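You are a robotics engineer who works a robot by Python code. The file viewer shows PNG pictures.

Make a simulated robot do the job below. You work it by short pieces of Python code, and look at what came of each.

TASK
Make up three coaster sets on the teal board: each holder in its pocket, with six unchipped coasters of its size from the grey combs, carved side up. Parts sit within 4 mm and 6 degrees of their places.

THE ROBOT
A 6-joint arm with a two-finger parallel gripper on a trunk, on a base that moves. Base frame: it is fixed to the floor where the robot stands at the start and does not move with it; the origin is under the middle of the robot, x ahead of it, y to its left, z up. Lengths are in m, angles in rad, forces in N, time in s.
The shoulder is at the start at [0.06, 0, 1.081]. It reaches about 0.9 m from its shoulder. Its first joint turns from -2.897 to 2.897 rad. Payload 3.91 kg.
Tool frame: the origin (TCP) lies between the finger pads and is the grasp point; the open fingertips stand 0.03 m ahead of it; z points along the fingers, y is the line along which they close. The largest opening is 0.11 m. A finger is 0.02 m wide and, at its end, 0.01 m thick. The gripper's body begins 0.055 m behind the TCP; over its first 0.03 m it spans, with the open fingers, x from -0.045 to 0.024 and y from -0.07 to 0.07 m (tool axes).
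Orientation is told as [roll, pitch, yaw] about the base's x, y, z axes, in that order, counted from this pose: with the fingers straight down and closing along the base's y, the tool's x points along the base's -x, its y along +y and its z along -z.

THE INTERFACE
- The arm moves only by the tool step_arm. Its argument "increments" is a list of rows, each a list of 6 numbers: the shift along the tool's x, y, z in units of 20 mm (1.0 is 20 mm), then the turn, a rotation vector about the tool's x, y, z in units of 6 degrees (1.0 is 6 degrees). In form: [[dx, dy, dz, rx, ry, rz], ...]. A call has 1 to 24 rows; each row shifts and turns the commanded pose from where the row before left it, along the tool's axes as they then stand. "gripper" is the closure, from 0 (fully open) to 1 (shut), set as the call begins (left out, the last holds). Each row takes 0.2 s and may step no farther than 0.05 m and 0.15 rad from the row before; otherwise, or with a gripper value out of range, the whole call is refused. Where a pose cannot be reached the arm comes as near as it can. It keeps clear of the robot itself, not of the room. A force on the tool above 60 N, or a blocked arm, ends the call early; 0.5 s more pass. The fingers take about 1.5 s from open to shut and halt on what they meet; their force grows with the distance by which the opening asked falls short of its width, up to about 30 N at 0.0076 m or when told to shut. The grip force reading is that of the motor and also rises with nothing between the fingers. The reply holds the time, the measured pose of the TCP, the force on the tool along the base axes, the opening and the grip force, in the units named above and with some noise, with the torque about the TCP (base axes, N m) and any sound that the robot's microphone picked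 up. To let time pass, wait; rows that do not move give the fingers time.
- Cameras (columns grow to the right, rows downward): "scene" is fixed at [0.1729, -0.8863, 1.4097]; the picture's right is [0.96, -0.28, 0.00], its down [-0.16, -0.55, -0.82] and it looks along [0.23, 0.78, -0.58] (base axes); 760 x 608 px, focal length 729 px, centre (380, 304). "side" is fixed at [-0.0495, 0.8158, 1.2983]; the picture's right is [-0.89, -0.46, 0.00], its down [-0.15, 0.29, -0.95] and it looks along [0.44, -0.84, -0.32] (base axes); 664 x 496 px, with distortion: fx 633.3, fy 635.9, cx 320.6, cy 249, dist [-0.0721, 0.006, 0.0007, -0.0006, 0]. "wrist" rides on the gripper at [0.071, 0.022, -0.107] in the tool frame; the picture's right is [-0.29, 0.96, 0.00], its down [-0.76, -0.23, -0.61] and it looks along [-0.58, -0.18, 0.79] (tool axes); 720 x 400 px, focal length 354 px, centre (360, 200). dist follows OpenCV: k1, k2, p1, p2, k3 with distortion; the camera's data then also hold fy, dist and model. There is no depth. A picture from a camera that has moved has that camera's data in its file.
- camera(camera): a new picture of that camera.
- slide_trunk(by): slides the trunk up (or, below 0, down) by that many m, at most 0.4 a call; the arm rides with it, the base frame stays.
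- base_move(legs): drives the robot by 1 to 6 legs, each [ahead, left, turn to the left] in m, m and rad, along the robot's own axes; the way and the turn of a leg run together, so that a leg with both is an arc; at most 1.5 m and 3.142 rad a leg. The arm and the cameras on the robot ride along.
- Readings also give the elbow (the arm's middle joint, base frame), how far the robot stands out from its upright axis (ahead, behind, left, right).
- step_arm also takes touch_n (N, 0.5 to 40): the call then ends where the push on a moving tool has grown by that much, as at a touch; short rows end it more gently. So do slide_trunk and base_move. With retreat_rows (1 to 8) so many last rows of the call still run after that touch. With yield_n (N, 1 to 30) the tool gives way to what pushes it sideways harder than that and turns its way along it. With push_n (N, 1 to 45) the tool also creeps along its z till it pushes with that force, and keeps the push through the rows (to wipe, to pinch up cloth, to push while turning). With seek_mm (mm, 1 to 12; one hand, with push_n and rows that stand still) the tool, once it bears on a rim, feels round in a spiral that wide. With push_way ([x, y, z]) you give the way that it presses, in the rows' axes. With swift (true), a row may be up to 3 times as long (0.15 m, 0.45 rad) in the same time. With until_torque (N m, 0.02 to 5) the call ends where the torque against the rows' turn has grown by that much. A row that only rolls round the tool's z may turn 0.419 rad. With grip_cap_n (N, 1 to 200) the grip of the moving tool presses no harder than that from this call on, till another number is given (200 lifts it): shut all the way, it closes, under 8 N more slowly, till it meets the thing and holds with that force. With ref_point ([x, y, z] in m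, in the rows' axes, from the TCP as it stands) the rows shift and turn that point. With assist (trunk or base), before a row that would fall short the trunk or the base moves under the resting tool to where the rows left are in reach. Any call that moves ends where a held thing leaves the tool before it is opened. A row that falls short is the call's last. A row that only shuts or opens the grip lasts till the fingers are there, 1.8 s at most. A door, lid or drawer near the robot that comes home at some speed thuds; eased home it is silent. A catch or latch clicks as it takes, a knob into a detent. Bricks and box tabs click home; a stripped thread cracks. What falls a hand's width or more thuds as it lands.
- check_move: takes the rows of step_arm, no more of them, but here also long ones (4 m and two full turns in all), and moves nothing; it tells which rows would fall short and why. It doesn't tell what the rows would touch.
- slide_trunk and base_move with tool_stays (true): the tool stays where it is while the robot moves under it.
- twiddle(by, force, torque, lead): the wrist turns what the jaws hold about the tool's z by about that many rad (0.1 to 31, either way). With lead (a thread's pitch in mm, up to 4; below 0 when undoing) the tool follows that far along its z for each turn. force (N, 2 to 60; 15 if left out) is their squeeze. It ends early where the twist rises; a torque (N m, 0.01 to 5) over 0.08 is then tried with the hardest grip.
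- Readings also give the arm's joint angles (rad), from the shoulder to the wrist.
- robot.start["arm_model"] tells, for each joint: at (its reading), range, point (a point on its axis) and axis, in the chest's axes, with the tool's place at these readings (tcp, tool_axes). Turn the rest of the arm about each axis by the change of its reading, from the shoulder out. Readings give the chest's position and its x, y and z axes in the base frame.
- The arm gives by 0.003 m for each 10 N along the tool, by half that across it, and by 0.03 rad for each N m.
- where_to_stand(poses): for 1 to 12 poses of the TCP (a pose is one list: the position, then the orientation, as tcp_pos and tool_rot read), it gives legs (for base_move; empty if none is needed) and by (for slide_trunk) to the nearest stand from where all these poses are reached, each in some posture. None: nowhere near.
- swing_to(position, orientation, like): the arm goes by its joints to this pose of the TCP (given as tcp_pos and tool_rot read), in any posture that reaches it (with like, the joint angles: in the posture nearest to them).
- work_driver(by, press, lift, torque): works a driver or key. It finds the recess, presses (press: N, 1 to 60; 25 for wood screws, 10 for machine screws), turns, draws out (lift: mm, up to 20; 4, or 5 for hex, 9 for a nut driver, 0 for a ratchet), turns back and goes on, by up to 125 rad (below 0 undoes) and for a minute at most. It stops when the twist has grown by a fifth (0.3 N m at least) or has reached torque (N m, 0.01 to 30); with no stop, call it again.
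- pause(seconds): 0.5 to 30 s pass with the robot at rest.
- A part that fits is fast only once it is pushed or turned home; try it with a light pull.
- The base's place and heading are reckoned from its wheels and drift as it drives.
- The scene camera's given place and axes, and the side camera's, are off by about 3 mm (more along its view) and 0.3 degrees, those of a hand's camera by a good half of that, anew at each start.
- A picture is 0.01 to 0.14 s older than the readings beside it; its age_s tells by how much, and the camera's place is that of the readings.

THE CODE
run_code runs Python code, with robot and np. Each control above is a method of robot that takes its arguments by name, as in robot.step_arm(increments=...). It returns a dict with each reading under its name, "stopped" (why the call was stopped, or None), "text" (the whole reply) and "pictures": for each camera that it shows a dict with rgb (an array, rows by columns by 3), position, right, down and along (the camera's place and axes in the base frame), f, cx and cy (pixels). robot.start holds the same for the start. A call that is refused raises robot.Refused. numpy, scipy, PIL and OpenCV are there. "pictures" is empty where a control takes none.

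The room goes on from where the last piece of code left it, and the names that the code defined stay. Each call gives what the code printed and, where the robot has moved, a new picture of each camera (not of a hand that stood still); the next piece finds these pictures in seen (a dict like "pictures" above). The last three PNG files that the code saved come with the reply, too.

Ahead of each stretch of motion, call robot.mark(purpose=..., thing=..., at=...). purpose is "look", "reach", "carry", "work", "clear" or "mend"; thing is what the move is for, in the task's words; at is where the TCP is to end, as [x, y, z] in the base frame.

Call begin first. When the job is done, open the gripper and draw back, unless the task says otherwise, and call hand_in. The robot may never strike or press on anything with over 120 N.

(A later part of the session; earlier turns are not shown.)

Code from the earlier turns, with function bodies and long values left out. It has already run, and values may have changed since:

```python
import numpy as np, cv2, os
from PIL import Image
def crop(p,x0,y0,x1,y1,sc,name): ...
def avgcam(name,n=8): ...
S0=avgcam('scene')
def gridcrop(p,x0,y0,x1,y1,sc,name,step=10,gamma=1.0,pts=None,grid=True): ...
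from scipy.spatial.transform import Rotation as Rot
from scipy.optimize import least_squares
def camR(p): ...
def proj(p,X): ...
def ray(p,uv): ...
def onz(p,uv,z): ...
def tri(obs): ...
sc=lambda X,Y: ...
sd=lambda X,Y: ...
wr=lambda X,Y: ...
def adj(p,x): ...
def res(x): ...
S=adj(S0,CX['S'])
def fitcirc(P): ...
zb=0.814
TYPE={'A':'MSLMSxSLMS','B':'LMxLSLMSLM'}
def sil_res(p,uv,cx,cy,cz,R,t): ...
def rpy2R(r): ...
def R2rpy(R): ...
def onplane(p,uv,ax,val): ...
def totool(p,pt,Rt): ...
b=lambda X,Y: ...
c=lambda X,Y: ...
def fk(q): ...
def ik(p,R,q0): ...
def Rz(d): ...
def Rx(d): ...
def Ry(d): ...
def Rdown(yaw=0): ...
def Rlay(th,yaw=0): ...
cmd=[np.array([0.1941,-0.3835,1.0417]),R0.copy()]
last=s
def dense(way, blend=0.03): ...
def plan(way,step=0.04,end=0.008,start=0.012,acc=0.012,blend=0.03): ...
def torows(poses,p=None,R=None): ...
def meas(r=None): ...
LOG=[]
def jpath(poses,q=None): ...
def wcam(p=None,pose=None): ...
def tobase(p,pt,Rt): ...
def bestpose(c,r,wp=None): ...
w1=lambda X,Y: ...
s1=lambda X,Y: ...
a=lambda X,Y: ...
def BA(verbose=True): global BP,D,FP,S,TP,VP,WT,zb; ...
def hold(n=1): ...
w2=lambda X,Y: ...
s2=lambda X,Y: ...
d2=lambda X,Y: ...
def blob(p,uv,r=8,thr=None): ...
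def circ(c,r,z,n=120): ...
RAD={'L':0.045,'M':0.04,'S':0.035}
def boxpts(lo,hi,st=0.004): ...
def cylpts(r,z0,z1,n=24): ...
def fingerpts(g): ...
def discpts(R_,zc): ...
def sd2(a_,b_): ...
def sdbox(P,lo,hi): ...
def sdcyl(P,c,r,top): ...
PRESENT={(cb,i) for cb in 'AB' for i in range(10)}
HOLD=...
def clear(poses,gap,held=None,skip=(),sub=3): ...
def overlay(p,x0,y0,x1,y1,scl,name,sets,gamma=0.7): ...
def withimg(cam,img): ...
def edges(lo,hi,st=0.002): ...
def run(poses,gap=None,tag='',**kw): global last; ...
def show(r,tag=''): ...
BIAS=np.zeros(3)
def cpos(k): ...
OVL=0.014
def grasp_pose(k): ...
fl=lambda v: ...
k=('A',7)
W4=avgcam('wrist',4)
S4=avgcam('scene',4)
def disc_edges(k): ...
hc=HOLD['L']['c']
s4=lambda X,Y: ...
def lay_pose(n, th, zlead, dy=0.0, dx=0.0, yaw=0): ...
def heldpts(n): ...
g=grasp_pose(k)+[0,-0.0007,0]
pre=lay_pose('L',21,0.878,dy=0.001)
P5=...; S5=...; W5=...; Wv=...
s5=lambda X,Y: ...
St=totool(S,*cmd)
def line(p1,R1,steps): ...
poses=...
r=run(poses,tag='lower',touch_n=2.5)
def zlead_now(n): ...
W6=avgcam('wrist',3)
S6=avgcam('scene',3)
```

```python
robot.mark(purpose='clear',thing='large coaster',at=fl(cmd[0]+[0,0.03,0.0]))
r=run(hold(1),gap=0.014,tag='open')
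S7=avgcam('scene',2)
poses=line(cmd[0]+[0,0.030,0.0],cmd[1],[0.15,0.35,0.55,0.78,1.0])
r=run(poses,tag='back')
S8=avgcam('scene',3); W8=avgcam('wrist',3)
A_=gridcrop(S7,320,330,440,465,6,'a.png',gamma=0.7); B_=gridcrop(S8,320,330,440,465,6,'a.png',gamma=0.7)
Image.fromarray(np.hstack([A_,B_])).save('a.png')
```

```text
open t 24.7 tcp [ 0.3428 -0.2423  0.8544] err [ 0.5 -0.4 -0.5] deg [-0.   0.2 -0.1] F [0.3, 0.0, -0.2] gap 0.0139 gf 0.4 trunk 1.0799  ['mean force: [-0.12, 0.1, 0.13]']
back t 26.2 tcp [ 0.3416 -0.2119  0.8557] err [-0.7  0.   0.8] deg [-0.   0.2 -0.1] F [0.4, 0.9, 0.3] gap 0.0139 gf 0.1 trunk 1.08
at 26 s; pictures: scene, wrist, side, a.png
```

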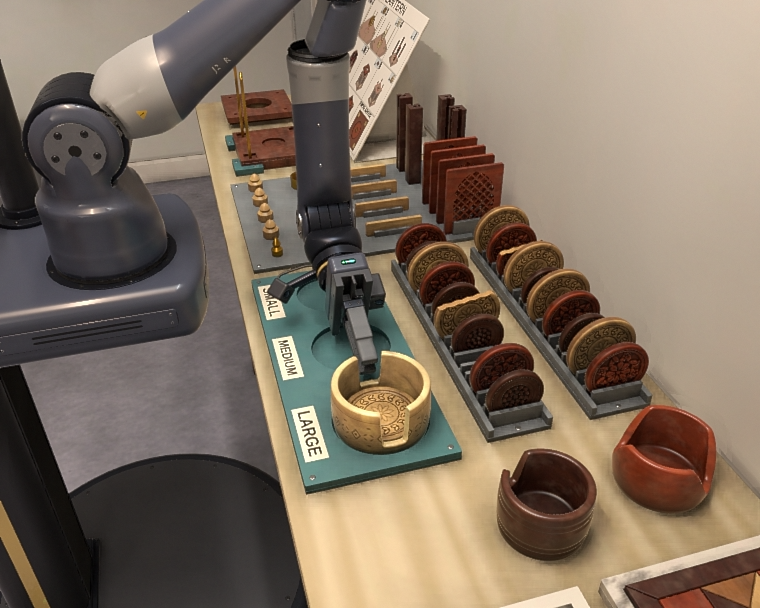

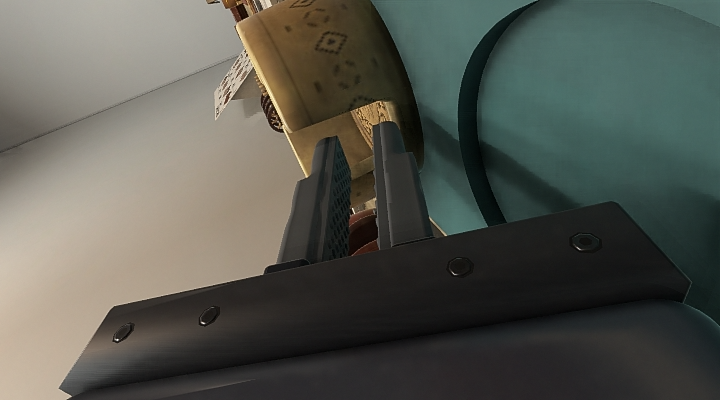

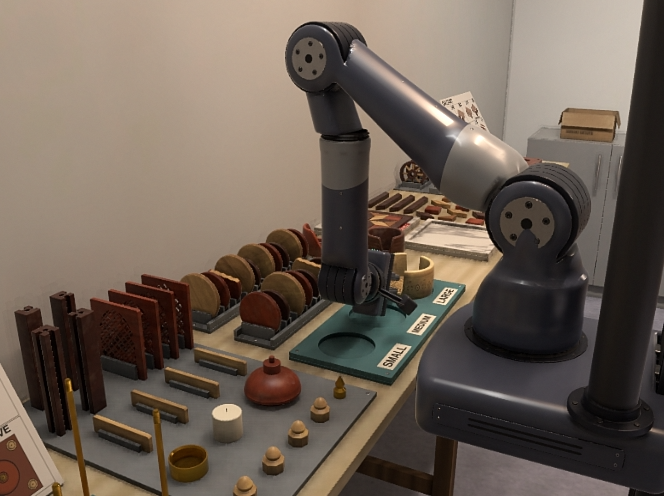

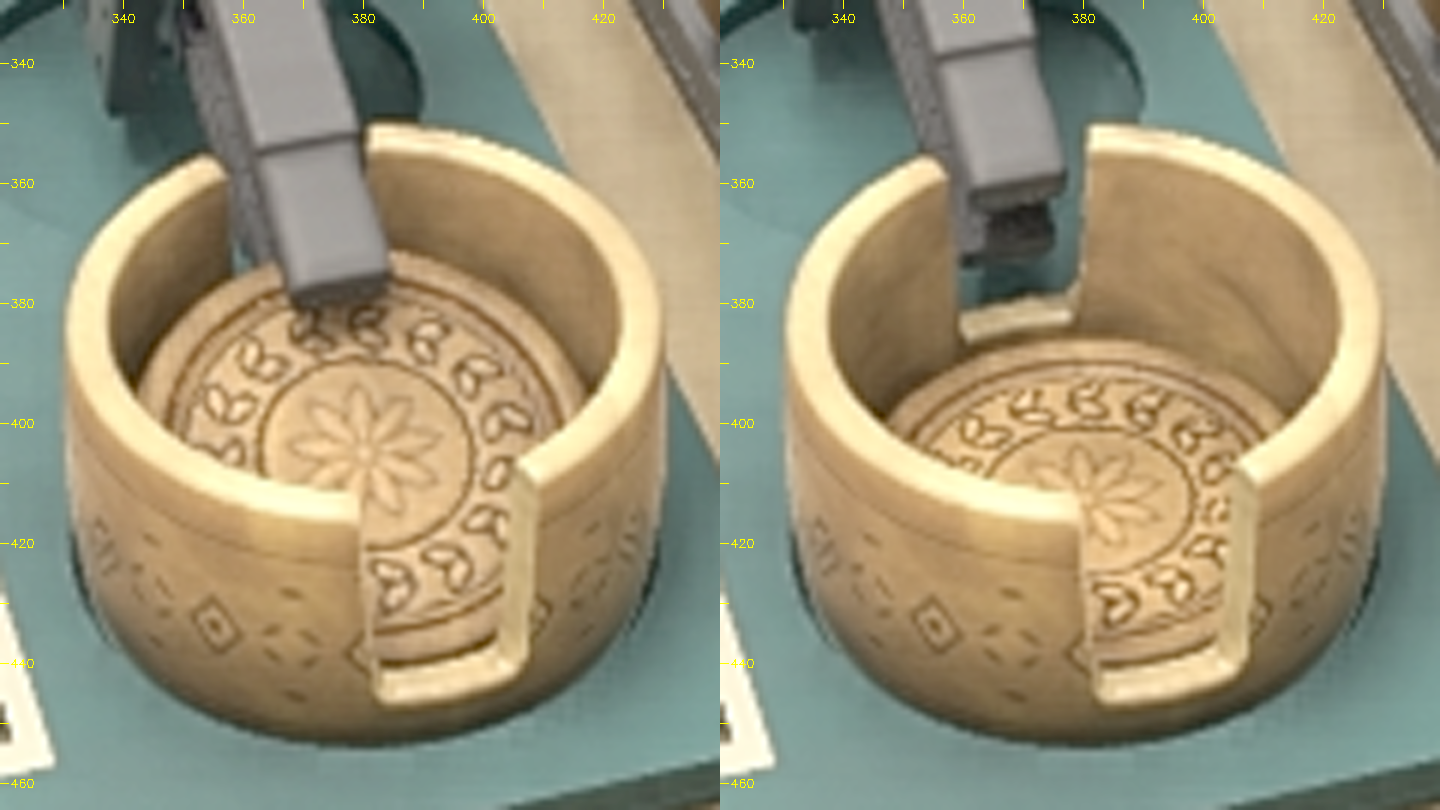

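```python
def planeview(cam,img,o,ex,ey,half=0.065,res=0.0002):
    n=int(2*half/res); gx=(np.arange(n)+0.5)*res-half; X,Y=np.meshgrid(gx,-gx)
    P=np.array(o)+X.reshape(-1,1)*np.array(ex)+Y.reshape(-1,1)*np.array(ey)
    uv=(proj(cam,P)-0.5).astype(np.float32).reshape(n,n,2)
    return cv2.remap(img['rgb'],uv[...,0],uv[...,1],cv2.INTER_CUBIC)
def topview(cam,img,c,z,half=0.065,res=0.0002): return planeview(cam,img,[c[0],c[1],z],[1,0,0],[0,1,0],half,res)
def ringfit(cam,img,o,ex,ey,rings,arc=None,w=0.0025,free_r=False):
    # rings: list of (radius, sign); sign +1: brighter outward, -1 darker outward, 0 either
    g=cv2.GaussianBlur(img['rgb'].astype(np.float32),(0,0),0.5); o=np.array(o,float); ex=np.array(ex,float); ey=np.array(ey,float); off=np.zeros(2)
    t=np.radians(np.arange(0,360,3.0)) if arc is None else np.radians(np.concatenate([np.arange(a_,b_,3.0) for a_,b_ in arc]))
    for it in range(3):
        A=[];b_=[]
        for j,(r_,sg) in enumerate(rings):
            rr=r_+np.linspace(-w,w,41)
            xy=off+np.stack([np.outer(np.cos(t),rr),np.outer(np.sin(t),rr)],-1)
            uv=(proj(cam,(o+xy[...,:1]*ex+xy[...,1:]*ey).reshape(-1,3))-0.5).astype(np.float32).reshape(len(t),41,2)
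            v=cv2.remap(g,uv[...,0],uv[...,1],cv2.INTER_CUBIC); d=cv2.GaussianBlur(np.gradient(v,axis=1),(9,1),2)
            sc_=np.linalg.norm(d,axis=2) if sg==0 else sg*d.sum(2)
            i=sc_.argmax(1)
            for ti,ii in zip(t,i):
                if 0<ii<40:
                    row=np.zeros(2+len(rings)); row[:2]=np.cos(ti),np.sin(ti); row[2+j]=1; A.append(row); b_.append(rr[ii]-r_)
        A=np.array(A); b_=np.array(b_)
        x=least_squares(lambda x:np.r_[A@x-b_,x[2:]*(0.01 if free_r else 2)],np.zeros(A.shape[1]),loss='soft_l1',f_scale=0.0003,x_scale=0.001).x; off=off+x[:2]
    return off,x[2:],np.median(np.abs(A@x-b_))
def fit_holderL(img): 
    o,dr,e=ringfit(S,img,[0.342,-0.2961,0.8685],[1,0,0],[0,1,0],[(0.0475,1),(0.055,-1)],arc=[(-65,65),(115,245)],free_r=True); return o,dr,e
for n,im in dict(S4=S4,S6=S6,S8=S8).items(): print(n,*fit_holderL(im))
print('pocket',ringfit(S,S0,[0.342,-0.2961,zb],[1,0,0],[0,1,0],[(0.057,1)],arc=[(0,150)],free_r=True))
pp,RR=P5[:2]
print('held',ringfit(S,S5,pp+RR@[0,-0.004,0.0606],-RR[:,0],-RR[:,2],[(0.0382,1),(0.0205,1)],free_r=True))
print('lying',ringfit(S,S8,[0.342,-0.2961,0.8213],[1,0,0],[0,1,0],[(0.0382,1),(0.0205,1)],arc=[(0,150),(260,290)],free_r=True))
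Image.fromarray(np.hstack([topview(S,S4,hc,0.8685),topview(S,S8,hc,0.8685)])).save('a.png')
# coaster in the hand, seen by the hand camera
w5=lambda X,Y:np.array([200+X/3,Y/3])
Wt_=withimg(WT,W5)
overlay(Wt_,300,0,420,220,6,'b.png',[(heldpts('L')[np.r_[0:60,120:180]],(0,255,0))])
print([(l[0],((np.array(l[3]['tcp_pos'])-l[1])*1000).round(1)) for l in LOG])
```

```text
S4 [0.0005 0.0008] [0.0003 0.0003] 0.0001326256240900273
S6 [-0.0004  0.0003] [0.0004 0.0003] 0.000225849454758318
S8 [-0.0003  0.0004] [0.0003 0.0002] 0.00016032714437069336
pocket (array([-0.0004,  0.0003]), array([-0.]), np.float64(0.0001334195784600176))
held (array([-0.0008,  0.0007]), array([0.0005, 0.0006]), np.float64(0.00022649302625160194))
lying (array([0.0001, 0.0003]), array([0.0015, 0.0004]), np.float64(0.0002053983062239443))
[('preL', array([-1.4, -2.1,  1.4])), ('down', array([-1.6,  0.1, -0.1])), ('grip', array([-1.3, -0.4,  0.4])), ('over pocket', array([-0.4, -1. , -0.2])), ('set', array([0., 0., 0.])), ('open', array([0.9, 0.3, 1.5])), ('pre A7', array([ 1.1, -0.4, -1.2])), ('down', array([ 1. ,  0.5, -0.5])), ('grip', array([ 1.4,  0.2, -1. ])), ('over L', array([ 1.1, -0.5, -0.8])), ('lower', array([ 0.8, -0.9, -0. ])), ('open', array([ 0.5, -0.4, -0.5])), ('back', array([-0.7,  0. ,  0.8]))]
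at 26 s; pictures: a.png, b.png
```

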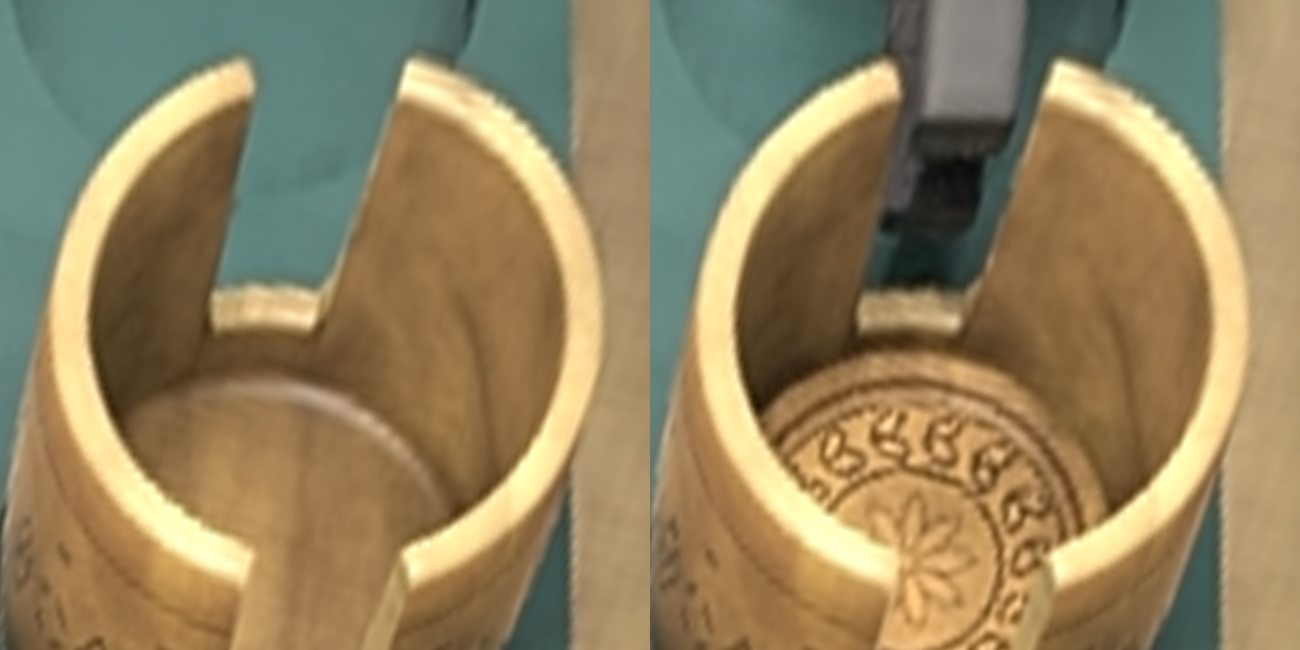

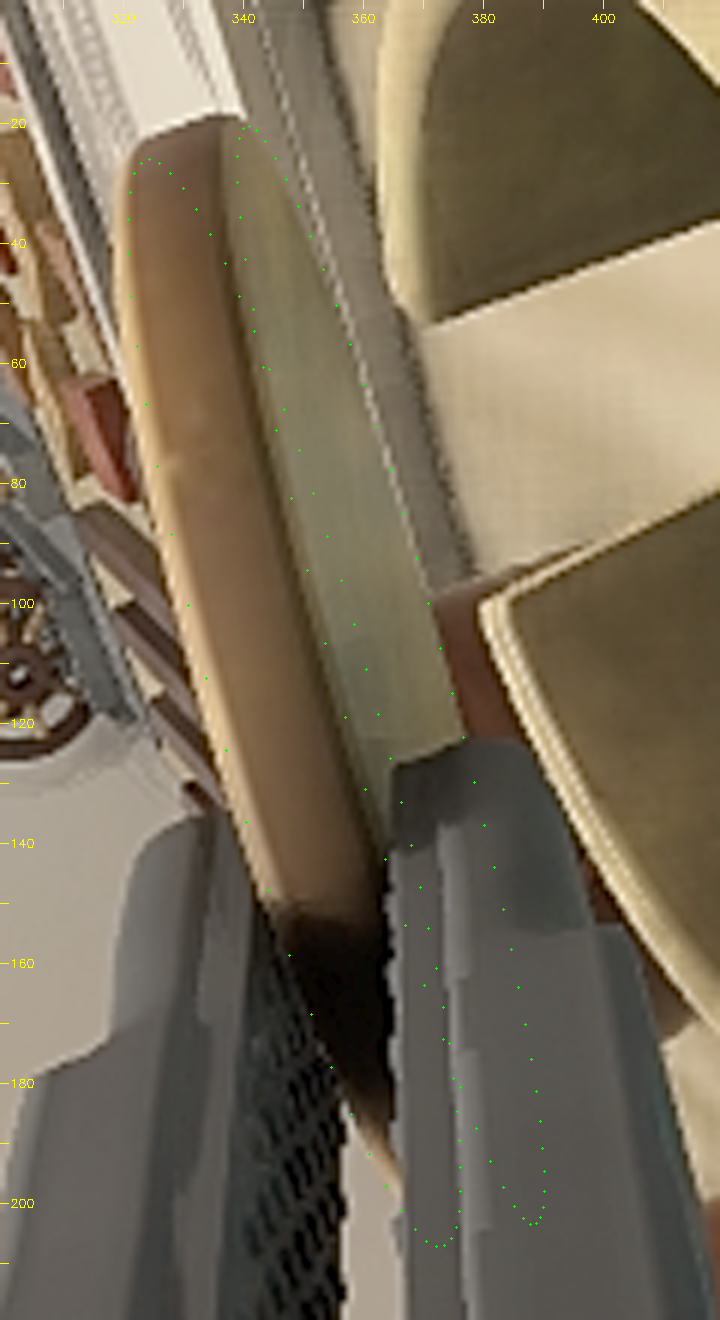

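```python
HOLD['L']['c']=np.array([0.3417,-0.2957]); FLOOR={'L':0.8133}; COUNT={'L':1,'M':0,'S':0}
GAP=0.018; GB=np.array([-0.001,-0.0005,0.0006])
def reach(k,first=None):
    g=grasp_pose(k)+GB; top=max(g[2]+0.055,0.962)
    way=first if first is not None else [(cmd[0]+[0,0.008,max(0.03,0.925-cmd[0][2])],cmd[1],0.03)]
    poses=plan(list(way)+[(np.r_[g[:2],top],Rdown(0),0.03),(g,Rdown(0))],end=0.004,acc=0.009)
    c=clear([tuple(cmd)]+poses,GAP,skip=('table',k)+tuple(n for n in HOLD if np.linalg.norm(HOLD[n]['c']-cmd[0][:2])<0.11)); c2=clear(poses[4:],GAP,skip=('table',k))
    print('reach',len(poses),c[:2],c2[:2]); assert c[0][0]>4 and c2[0][0]>4
    robot.mark(purpose='reach',thing=NAME[TYPE[k[0]][k[1]]]+' coaster',at=fl(g))
    r=run(poses,gap=GAP,tag='at %s%d'%k); assert not r['stopped'] and np.linalg.norm(r['wrist_force'])<4
    r=run(hold(1),gap=0.0,tag='grip'); assert 0.005<r['finger_gap']<0.011
    PRESENT.discard(k)
NAME={'L':'large','M':'medium','S':'small'}
def carry(n,th,dy=0.002):
    z=FLOOR[n]+0.008*COUNT[n]; pre=lay_pose(n,th,HOLD[n]['top']+0.009,dy=dy)
    for extra in [0.03,0.04,0.05,0.06,0.08]:
        poses=plan([(cmd[0]+[0,0,0.075+extra],Rdown(0),0.04),(pre[0]+[0.0,0,extra],pre[1],0.04),pre],end=0.006)
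        c=clear([tuple(cmd)]+poses,0.008,heldpts(n),skip=('table',n)); c2=clear([tuple(cmd)]+poses,0.008,heldpts(n),skip=('table',))
        if c[0][0]>11 and c2[0][0]>6: break
    print('carry',len(poses),extra,c2[:3]); assert c2[0][0]>6
    robot.mark(purpose='carry',thing=NAME[n]+' coaster',at=fl(lay_pose(n,th,z,dy=dy)[0]))
    r=run(poses,tag='over '+n); assert not r['stopped'] and 0.005<r['finger_gap']<0.011
def heldfit(n,img):
    R_=RAD[n]; pp,RR=cmd
    return ringfit(S,img,pp+RR@[0,-0.0035,0.0296-OVL+R_],-RR[:,0],-RR[:,2],[(R_,0)],arc=[(-10,60),(120,170)],free_r=False)
def lower(n,th,dx,dy,tn=2.0):
    z=FLOOR[n]+0.008*COUNT[n]; z0=zlead_now(n)[2]
    zs=list(np.linspace(z0,z+0.005,max(2,int((z0-z-0.005)/0.012)+2))[1:])+[z+0.0025,z+0.001,z-0.0005,z-0.002,z-0.0035]
    r=run([lay_pose(n,th,zz,dy=dy,dx=dx) for zz in zs],tag='lower',touch_n=tn)
    e=zlead_now(n)[2]-z; print('  touch at %.1f mm over the expected height'%(e*1000)); return e
def release(n,back=0.03,gap=None):
    robot.mark(purpose='clear',thing=NAME[n]+' coaster',at=fl(cmd[0]+[0,back,0.002]))
    r=run(hold(1),gap=gap or GAP,tag='open')
    p,R=cmd
    r=run([(p+[0,back*t,z_],R) for t,z_ in [(0.15,0),(0.35,0),(0.56,0),(0.8,0.0005),(1.0,0.002)]],tag='back'); COUNT[n]+=1
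BOX={'L':(320,310,440,465),'M':(295,260,410,390),'S':(275,215,385,330)}
def snap(n,img=None,gamma=0.7):
    img=img or avgcam('scene',2); x0,y0,x1,y1=BOX[n]
    return gridcrop(img,x0,y0,x1,y1,5,'/tmp/x.png',gamma=gamma,grid=False)
print('check on first',end=' '); sv=list(cmd); cmd[0],cmd[1]=P5[:2]; print(heldfit('L',S5)); cmd[0],cmd[1]=sv
ims=[]
reach(('B',8)); carry('L',18)
im=avgcam('scene',3); hf=heldfit('L',im); print('held',hf); ims.append(snap('L',im))
dx=float(np.clip(-hf[0][0],-0.002,0.002))
e=lower('L',18,dx,0.002); ims.append(snap('L'))
if abs(e)<0.003:
    release('L'); im=avgcam('scene',2); ims.append(snap('L',im)); print('holder',fit_holderL(im))
Image.fromarray(np.hstack(ims)).save('a.png')
```

```text
check on first (array([-0.0009,  0.0014]), array([-0.0006]), np.float64(9.520375884592357e-05))
reach 16 [(13.4, ('B', 9)), (15.7, ('B', 7))] [(13.4, ('B', 9)), (15.7, ('B', 7))]
at B8 t 29.7 tcp [ 0.6227 -0.297   0.911 ] err [ 2.2 -1.3 -2. ] deg [ 0.1  0.1 -0.2] F [-0.6, 0.4, -0.5] gap 0.0177 gf 0.2 trunk 1.08  
grip t 30.5 tcp [ 0.6227 -0.2974  0.9111] err [ 2.2 -1.7 -1.9] deg [ 0.   0.2 -0.2] F [-0.1, -0.1, -0.4] gap 0.0076 gf 30.1 trunk 1.08  ['mean force: [-0.26, -0.18, 0.0]']
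carry 16 0.03 [(9.0, 'L'), (16.5, 'wall'), (16.9, ('A', 9))]
over L t 34.1 tcp [ 0.3417 -0.2411  0.9137] err [ 0.  -1.6 -0.2] deg [ 0.2 -0.2 -0.1] F [0.5, 0.2, 0.0] gap 0.0076 gf 29.5 trunk 1.08  
held (array([-0.0026,  0.0025]), array([-0.0007]), np.float64(9.533217600275664e-05))
lower t 37.4 tcp [ 0.3441 -0.239   0.8595] err [ 0.4  0.5 -0. ] deg [-0.2 -0.3 -0.2] F [-0.4, 0.7, 0.0] gap 0.0081 gf 29.8 trunk 1.0799 STOP stopped in row 9: the force on the tool changed by as much as was aske 
  touch at 1.8 mm over the expected height
open t 38.0 tcp [ 0.345  -0.2391  0.8599] err [1.3 0.4 0.4] deg [-0.2 -0.2 -0.2] F [0.2, -0.4, -0.7] gap 0.0179 gf 0.4 trunk 1.08  ['mean force: [-0.12, -0.22, 0.03]']
back t 40.0 tcp [ 0.3449 -0.2097  0.8612] err [ 1.2 -0.2 -0.3] deg [-0.2 -0.2 -0.2] F [-0.2, 0.6, -0.5] gap 0.0179 gf 0.1 trunk 1.08  
holder (array([-0.0002,  0.0009]), array([0.0003, 0.0003]), np.float64(0.00017731635712092727))
at 40 s; pictures: scene, wrist, side, x.png, a.png
```

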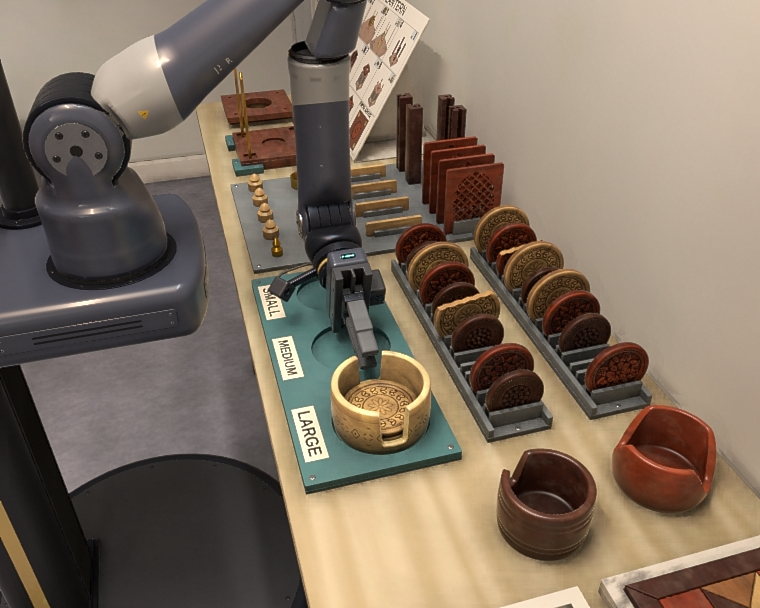

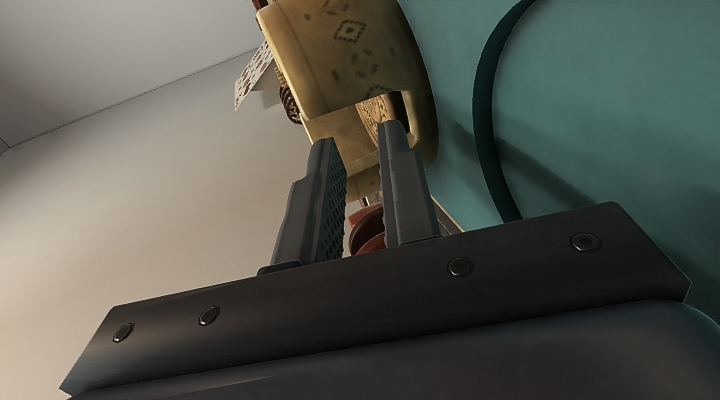

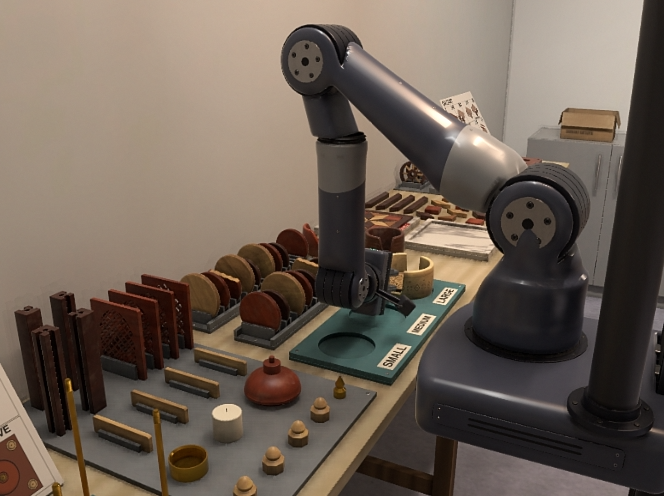

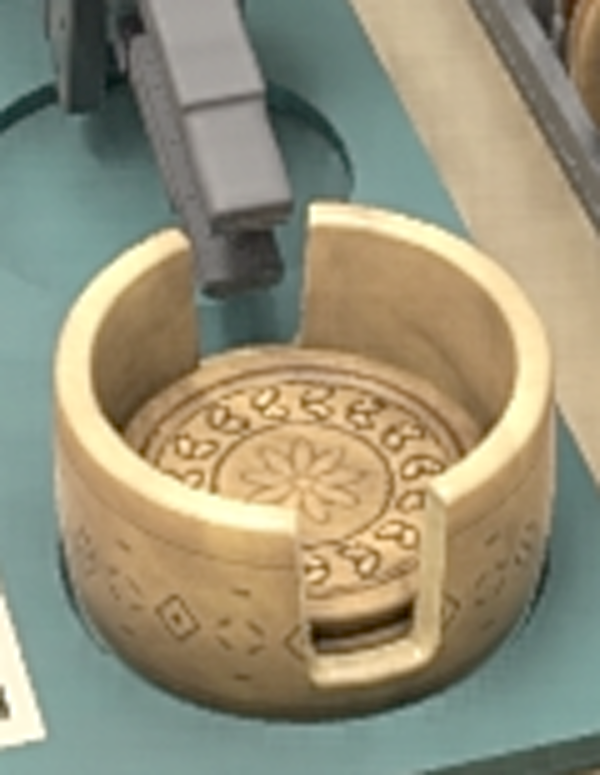

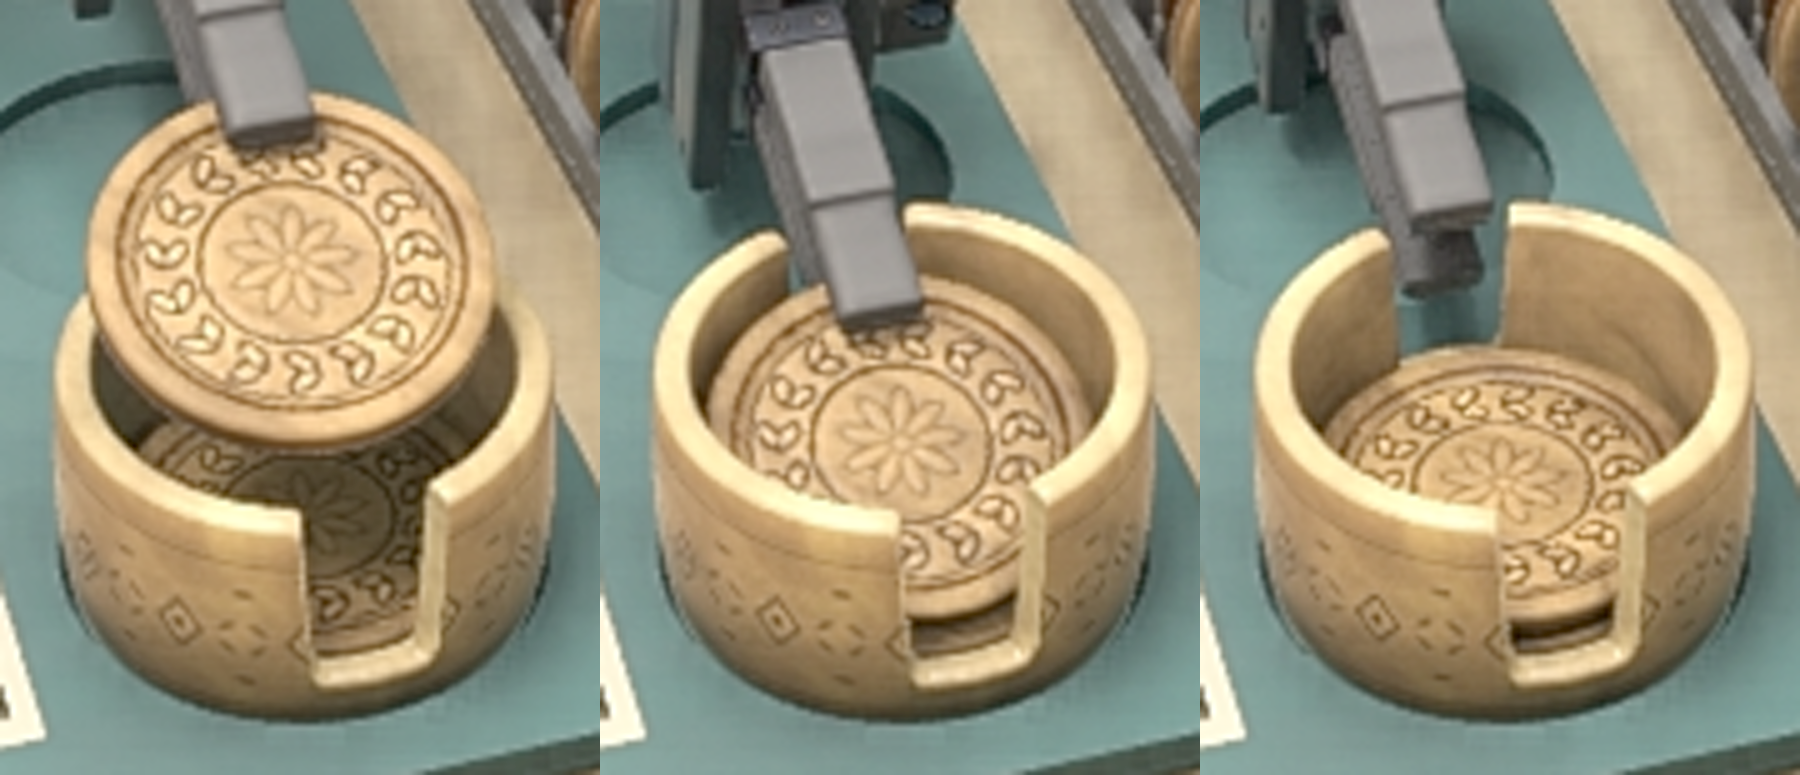

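```python
TH=0.009
RINGS={'L':[(0.0387,1),(0.0211,1)]}
def lyingfit(n,img,level,arc=None):
    z=FLOOR[n]-0.0005+TH*level
    return ringfit(S,img,np.r_[HOLD[n]['c'],z],[1,0,0],[0,1,0],RINGS[n],arc=arc,w=0.003)
print('1',lyingfit('L',S8,1,[(0,150),(260,290)]))
print('2',lyingfit('L',im,2,[(0,170),(260,290)]))
W9=avgcam('wrist',3)
gridcrop(W9,280,40,460,200,7,'b.png',gamma=0.6)
Image.fromarray(np.hstack([topview(S,S8,HOLD['L']['c'],0.8218),topview(S,im,HOLD['L']['c'],0.8308)])).save('a.png')
def snap(n,img=None,gamma=0.7):
    img=img or avgcam('scene',2); x0,y0,x1,y1=BOX[n]
    c=cv2.resize(img['rgb'][y0:y1,x0:x1],None,fx=5,fy=5,interpolation=cv2.INTER_CUBIC); return (255*(c/255.)**gamma).astype(np.uint8)
```

```text
1 (array([ 0.0004, -0.0003]), array([ 0.0007, -0.0001]), np.float64(0.0003606239510608411))
2 (array([0.0001, 0.0018]), array([ 0.0006, -0.0001]), np.float64(0.000378148230901784))
at 40 s; pictures: b.png, a.png
```

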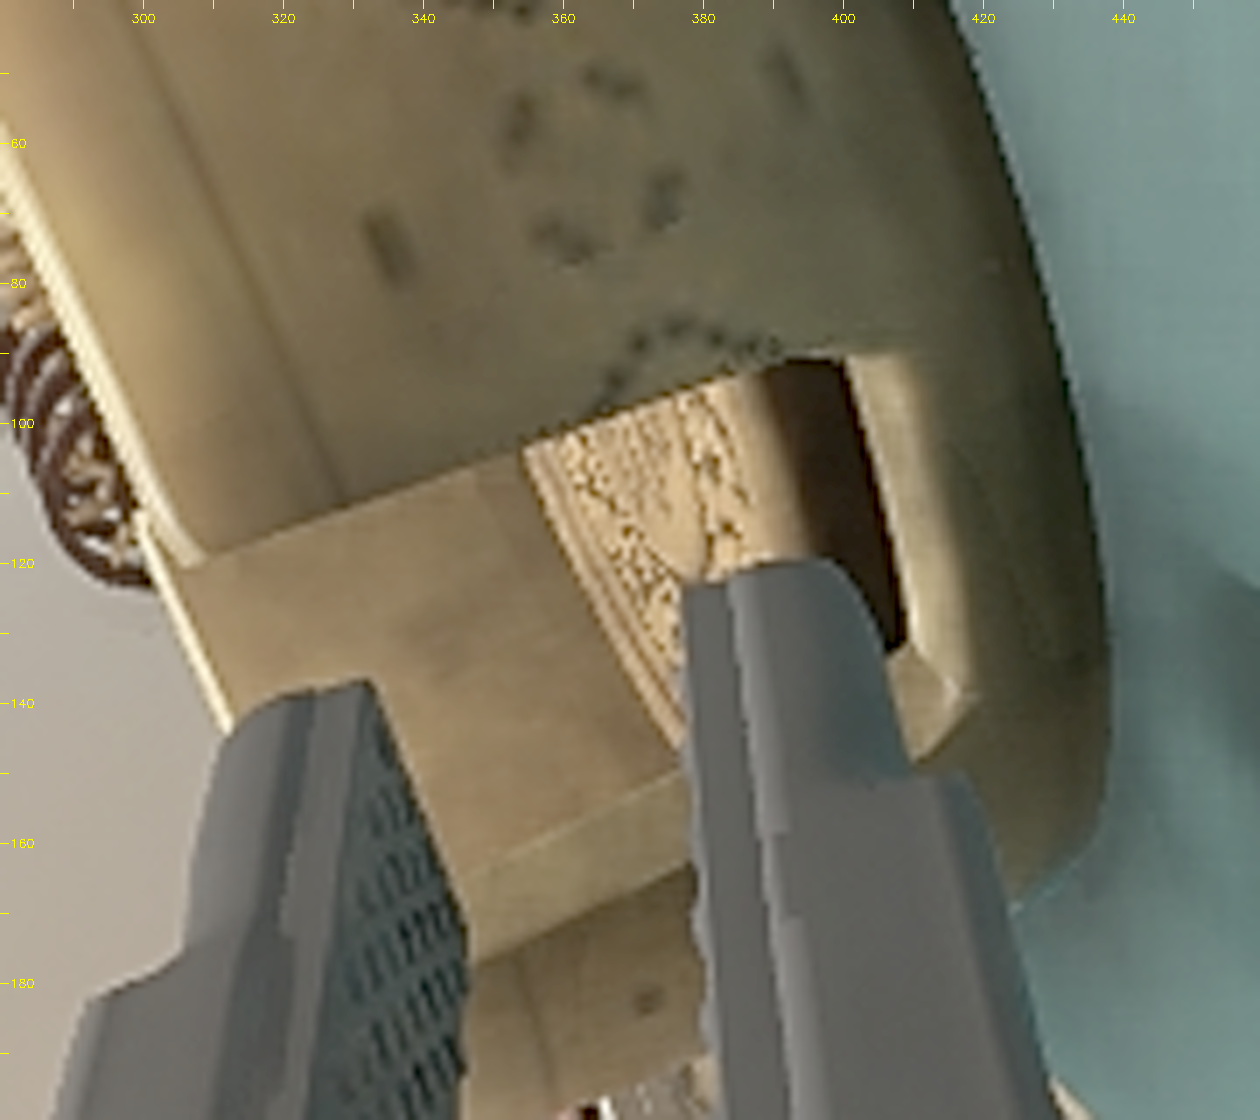

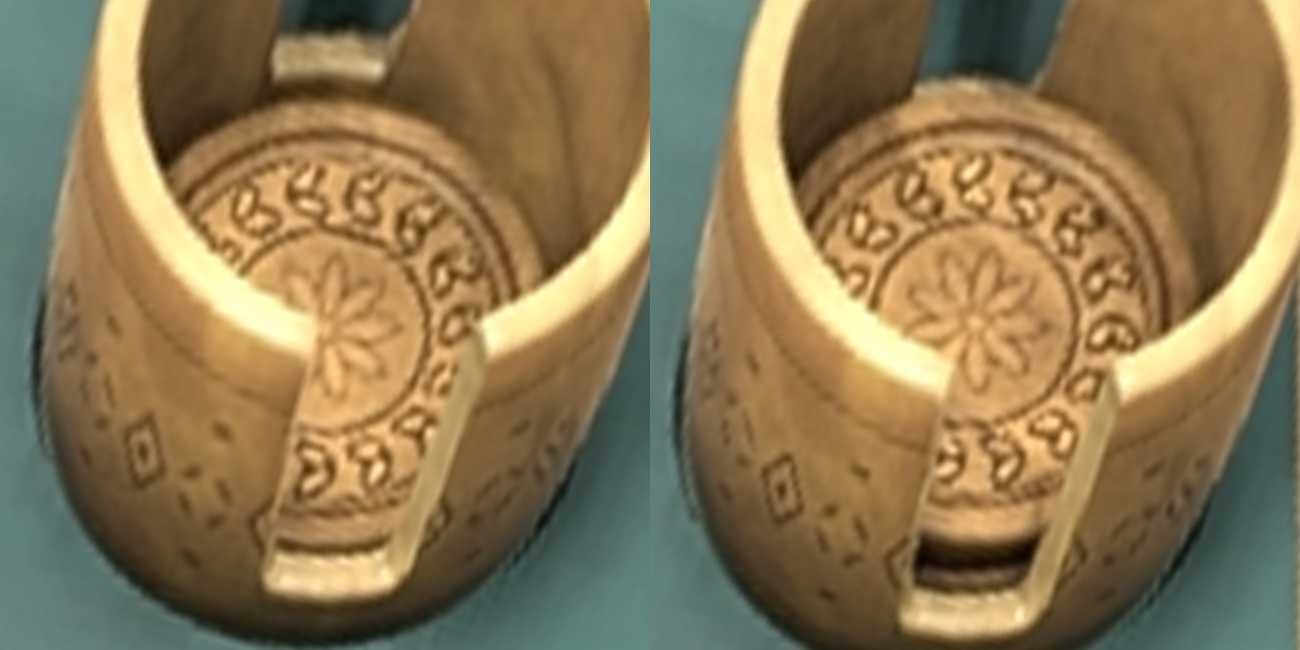

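```python
def gb(k): return np.array([-0.001,0.0,0.0008]) if k[0]=='A' else np.array([-0.002,0.0006,0.0018])
def reach(k,first=None):
    g=grasp_pose(k)+gb(k); top=max(g[2]+0.055,0.962)
    way=first if first is not None else [(cmd[0]+[0,0.008,max(0.03,0.925-cmd[0][2])],cmd[1],0.03)]
    poses=plan(list(way)+[(np.r_[g[:2],top],Rdown(0),0.03),(g,Rdown(0))],end=0.004,acc=0.009)
    c=clear([tuple(cmd)]+poses,GAP,skip=('table',k)+tuple(n for n in HOLD if np.linalg.norm(HOLD[n]['c']-cmd[0][:2])<0.11)); c2=clear(poses[4:],GAP,skip=('table',k))
    print('reach',len(poses),c[:2],c2[:2]); assert c[0][0]>4 and c2[0][0]>4
    robot.mark(purpose='reach',thing=NAME[TYPE[k[0]][k[1]]]+' coaster',at=fl(g))
    r=run(poses,gap=GAP,tag='at %s%d'%k); assert not r['stopped'] and np.linalg.norm(r['wrist_force'])<4
    r=run(hold(1),gap=0.0,tag='grip'); assert 0.005<r['finger_gap']<0.011
    PRESENT.discard(k)
def stackz(n): return FLOOR[n]+TH*COUNT[n]
def carry(n,th,dy=0.001):
    z=stackz(n); pre=lay_pose(n,th,HOLD[n]['top']+0.009,dy=dy)
    for extra in [0.03,0.04,0.05,0.06,0.08]:
        poses=plan([(cmd[0]+[0,0,0.075+extra],Rdown(0),0.04),(pre[0]+[0.0,0,extra],pre[1],0.04),pre],end=0.006)
        c=clear([tuple(cmd)]+poses,0.008,heldpts(n),skip=('table',n)); c2=clear([tuple(cmd)]+poses,0.008,heldpts(n),skip=('table',))
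        if c[0][0]>11 and c2[0][0]>6: break
    print('carry',len(poses),extra,c2[:3]); assert c2[0][0]>6
    robot.mark(purpose='carry',thing=NAME[n]+' coaster',at=fl(lay_pose(n,th,z,dy=dy)[0]))
    r=run(poses,tag='over '+n); assert not r['stopped'] and 0.005<r['finger_gap']<0.011
def heldfit(n,img,pose=None):
    R_=RAD[n]; pp,RR=pose or cmd
    return ringfit(S,img,pp+RR@[0,-0.0045,0.0296-OVL+R_],-RR[:,0],-RR[:,2],RINGS[n],w=0.003)
def lower(n,th,dx,dy,tn=2.0):
    z=stackz(n); z0=zlead_now(n)[2]
    zs=list(np.linspace(z0,z+0.005,max(2,int((z0-z-0.005)/0.012)+2))[1:])+[z+0.0025,z+0.001,z-0.0005,z-0.002,z-0.0035]
    r=run([lay_pose(n,th,zz,dy=dy,dx=dx) for zz in zs],tag='lower',touch_n=tn)
    e=zlead_now(n)[2]-z; print('  touch at %.1f mm over the expected height'%(e*1000)); return e
print('first',heldfit('L',S5,P5[:2]))
ims=[]
reach(('B',5)); carry('L',13)
im=avgcam('scene',3); hf=heldfit('L',im); print('held',hf); ims.append(snap('L',im))
dx=float(np.clip(-hf[0][0],-0.002,0.002)); dy=float(0.001-np.clip(hf[0][1],-0.002,0.002))
e=lower('L',13,dx,dy); ims.append(snap('L'))
if abs(e)<0.003:
    robot.mark(purpose='clear',thing='large coaster',at=fl(cmd[0]+[0,0.03,0.002]))
    r=run(hold(1),gap=0.015,tag='open'); p,R=cmd[0].copy(),cmd[1].copy()
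    im=avgcam('scene',2); pose0=(p.copy(),R.copy()); print('opened',heldfit('L',im,pose0)); ims.append(snap('L',im))
    r=run([(p+[0,y,0],R) for y in (0.003,0.007,0.010)],tag='half')
    im=avgcam('scene',2); ims.append(snap('L',im)); print('half',heldfit('L',im,pose0))
    r=run([(p+[0,y,z_],R) for y,z_ in ((0.014,0),(0.021,0),(0.027,0.001),(0.031,0.002))],tag='back'); COUNT['L']+=1
    im=avgcam('scene',2); ims.append(snap('L',im)); print('holder',fit_holderL(im),'lying',lyingfit('L',im,3,[(0,180),(260,290)]))
Image.fromarray(np.hstack(ims[:3])).save('a.png'); Image.fromarray(np.hstack(ims[-3:])).save('b.png')
```

```text
first (array([-0.0009,  0.0005]), array([0.    , 0.0001]), np.float64(0.00021092667200807072))
reach 16 [(14.5, ('B', 6)), (15.3, ('B', 4))] [(14.5, ('B', 6)), (15.3, ('B', 4))]
at B5 t 44.3 tcp [ 0.6213 -0.1841  0.9144] err [ 1.8 -0.4  0.2] deg [0.1 0.1 0.2] F [-0.6, 0.0, 0.3] gap 0.0179 gf 0.1 trunk 1.08  
grip t 44.8 tcp [ 0.6214 -0.1839  0.9146] err [ 1.9 -0.2  0.4] deg [0.1 0.2 0.1] F [0.2, 0.3, -0.2] gap 0.0076 gf 29.9 trunk 1.08  ['mean force: [-0.06, -0.28, 0.03]']
carry 16 0.03 [(9.0, 'L'), (12.8, ('A', 8)), (17.5, 'wall')]
over L t 48.3 tcp [ 0.3432 -0.2382  0.9069] err [ 1.5 -0.5  1.7] deg [ 0.1 -0.1  0.1] F [0.1, -0.8, -0.6] gap 0.0076 gf 30.0 trunk 1.08  
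held (array([0.0016, 0.0012]), array([0.0004, 0.0003]), np.float64(0.0003174830772150043))
lower t 51.3 tcp [ 0.3413 -0.2388  0.8592] err [ 1.2  0.1 -0. ] deg [ 0.1 -0.1  0.1] F [0.0, -0.3, 0.3] gap 0.0076 gf 30.5 trunk 1.08 STOP stopped in row 8: the force on the tool changed by as much as was aske 
  touch at 0.2 mm over the expected height
open t 52.3 tcp [ 0.342  -0.2375  0.8594] err [1.9 1.4 0.2] deg [0.1 0.1 0.1] F [0.4, -0.9, -0.7] gap 0.0149 gf 1.0 trunk 1.08  ['mean force: [0.1, -0.01, -0.1]']
opened (array([ 0.0006, -0.0026]), array([-0.0002, -0.0001]), np.float64(0.0004138498370408086))
half t 53.2 tcp [ 0.3426 -0.2301  0.8577] err [ 2.5 -1.2 -1.5] deg [0.1 0.1 0.1] F [0.0, 0.3, -0.7] gap 0.0149 gf 0.4 trunk 1.08  
half (array([ 0.0007, -0.0024]), array([-0.0005, -0.0004]), np.float64(0.0005400095575195717))
back t 54.5 tcp [ 0.341  -0.2072  0.8621] err [0.9 0.7 0.9] deg [0.1 0.1 0.1] F [0.8, -0.4, 0.0] gap 0.0149 gf 0.0 trunk 1.08  
holder (array([-0.0007, -0.0011]), array([0.0003, 0.0003]), np.float64(0.00017721638411906002)) lying (array([-0.0003,  0.0006]), array([ 0.0005, -0.0002]), np.float64(0.0003466138411402973))
at 54 s; pictures: scene, wrist, side, a.png, b.png
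```

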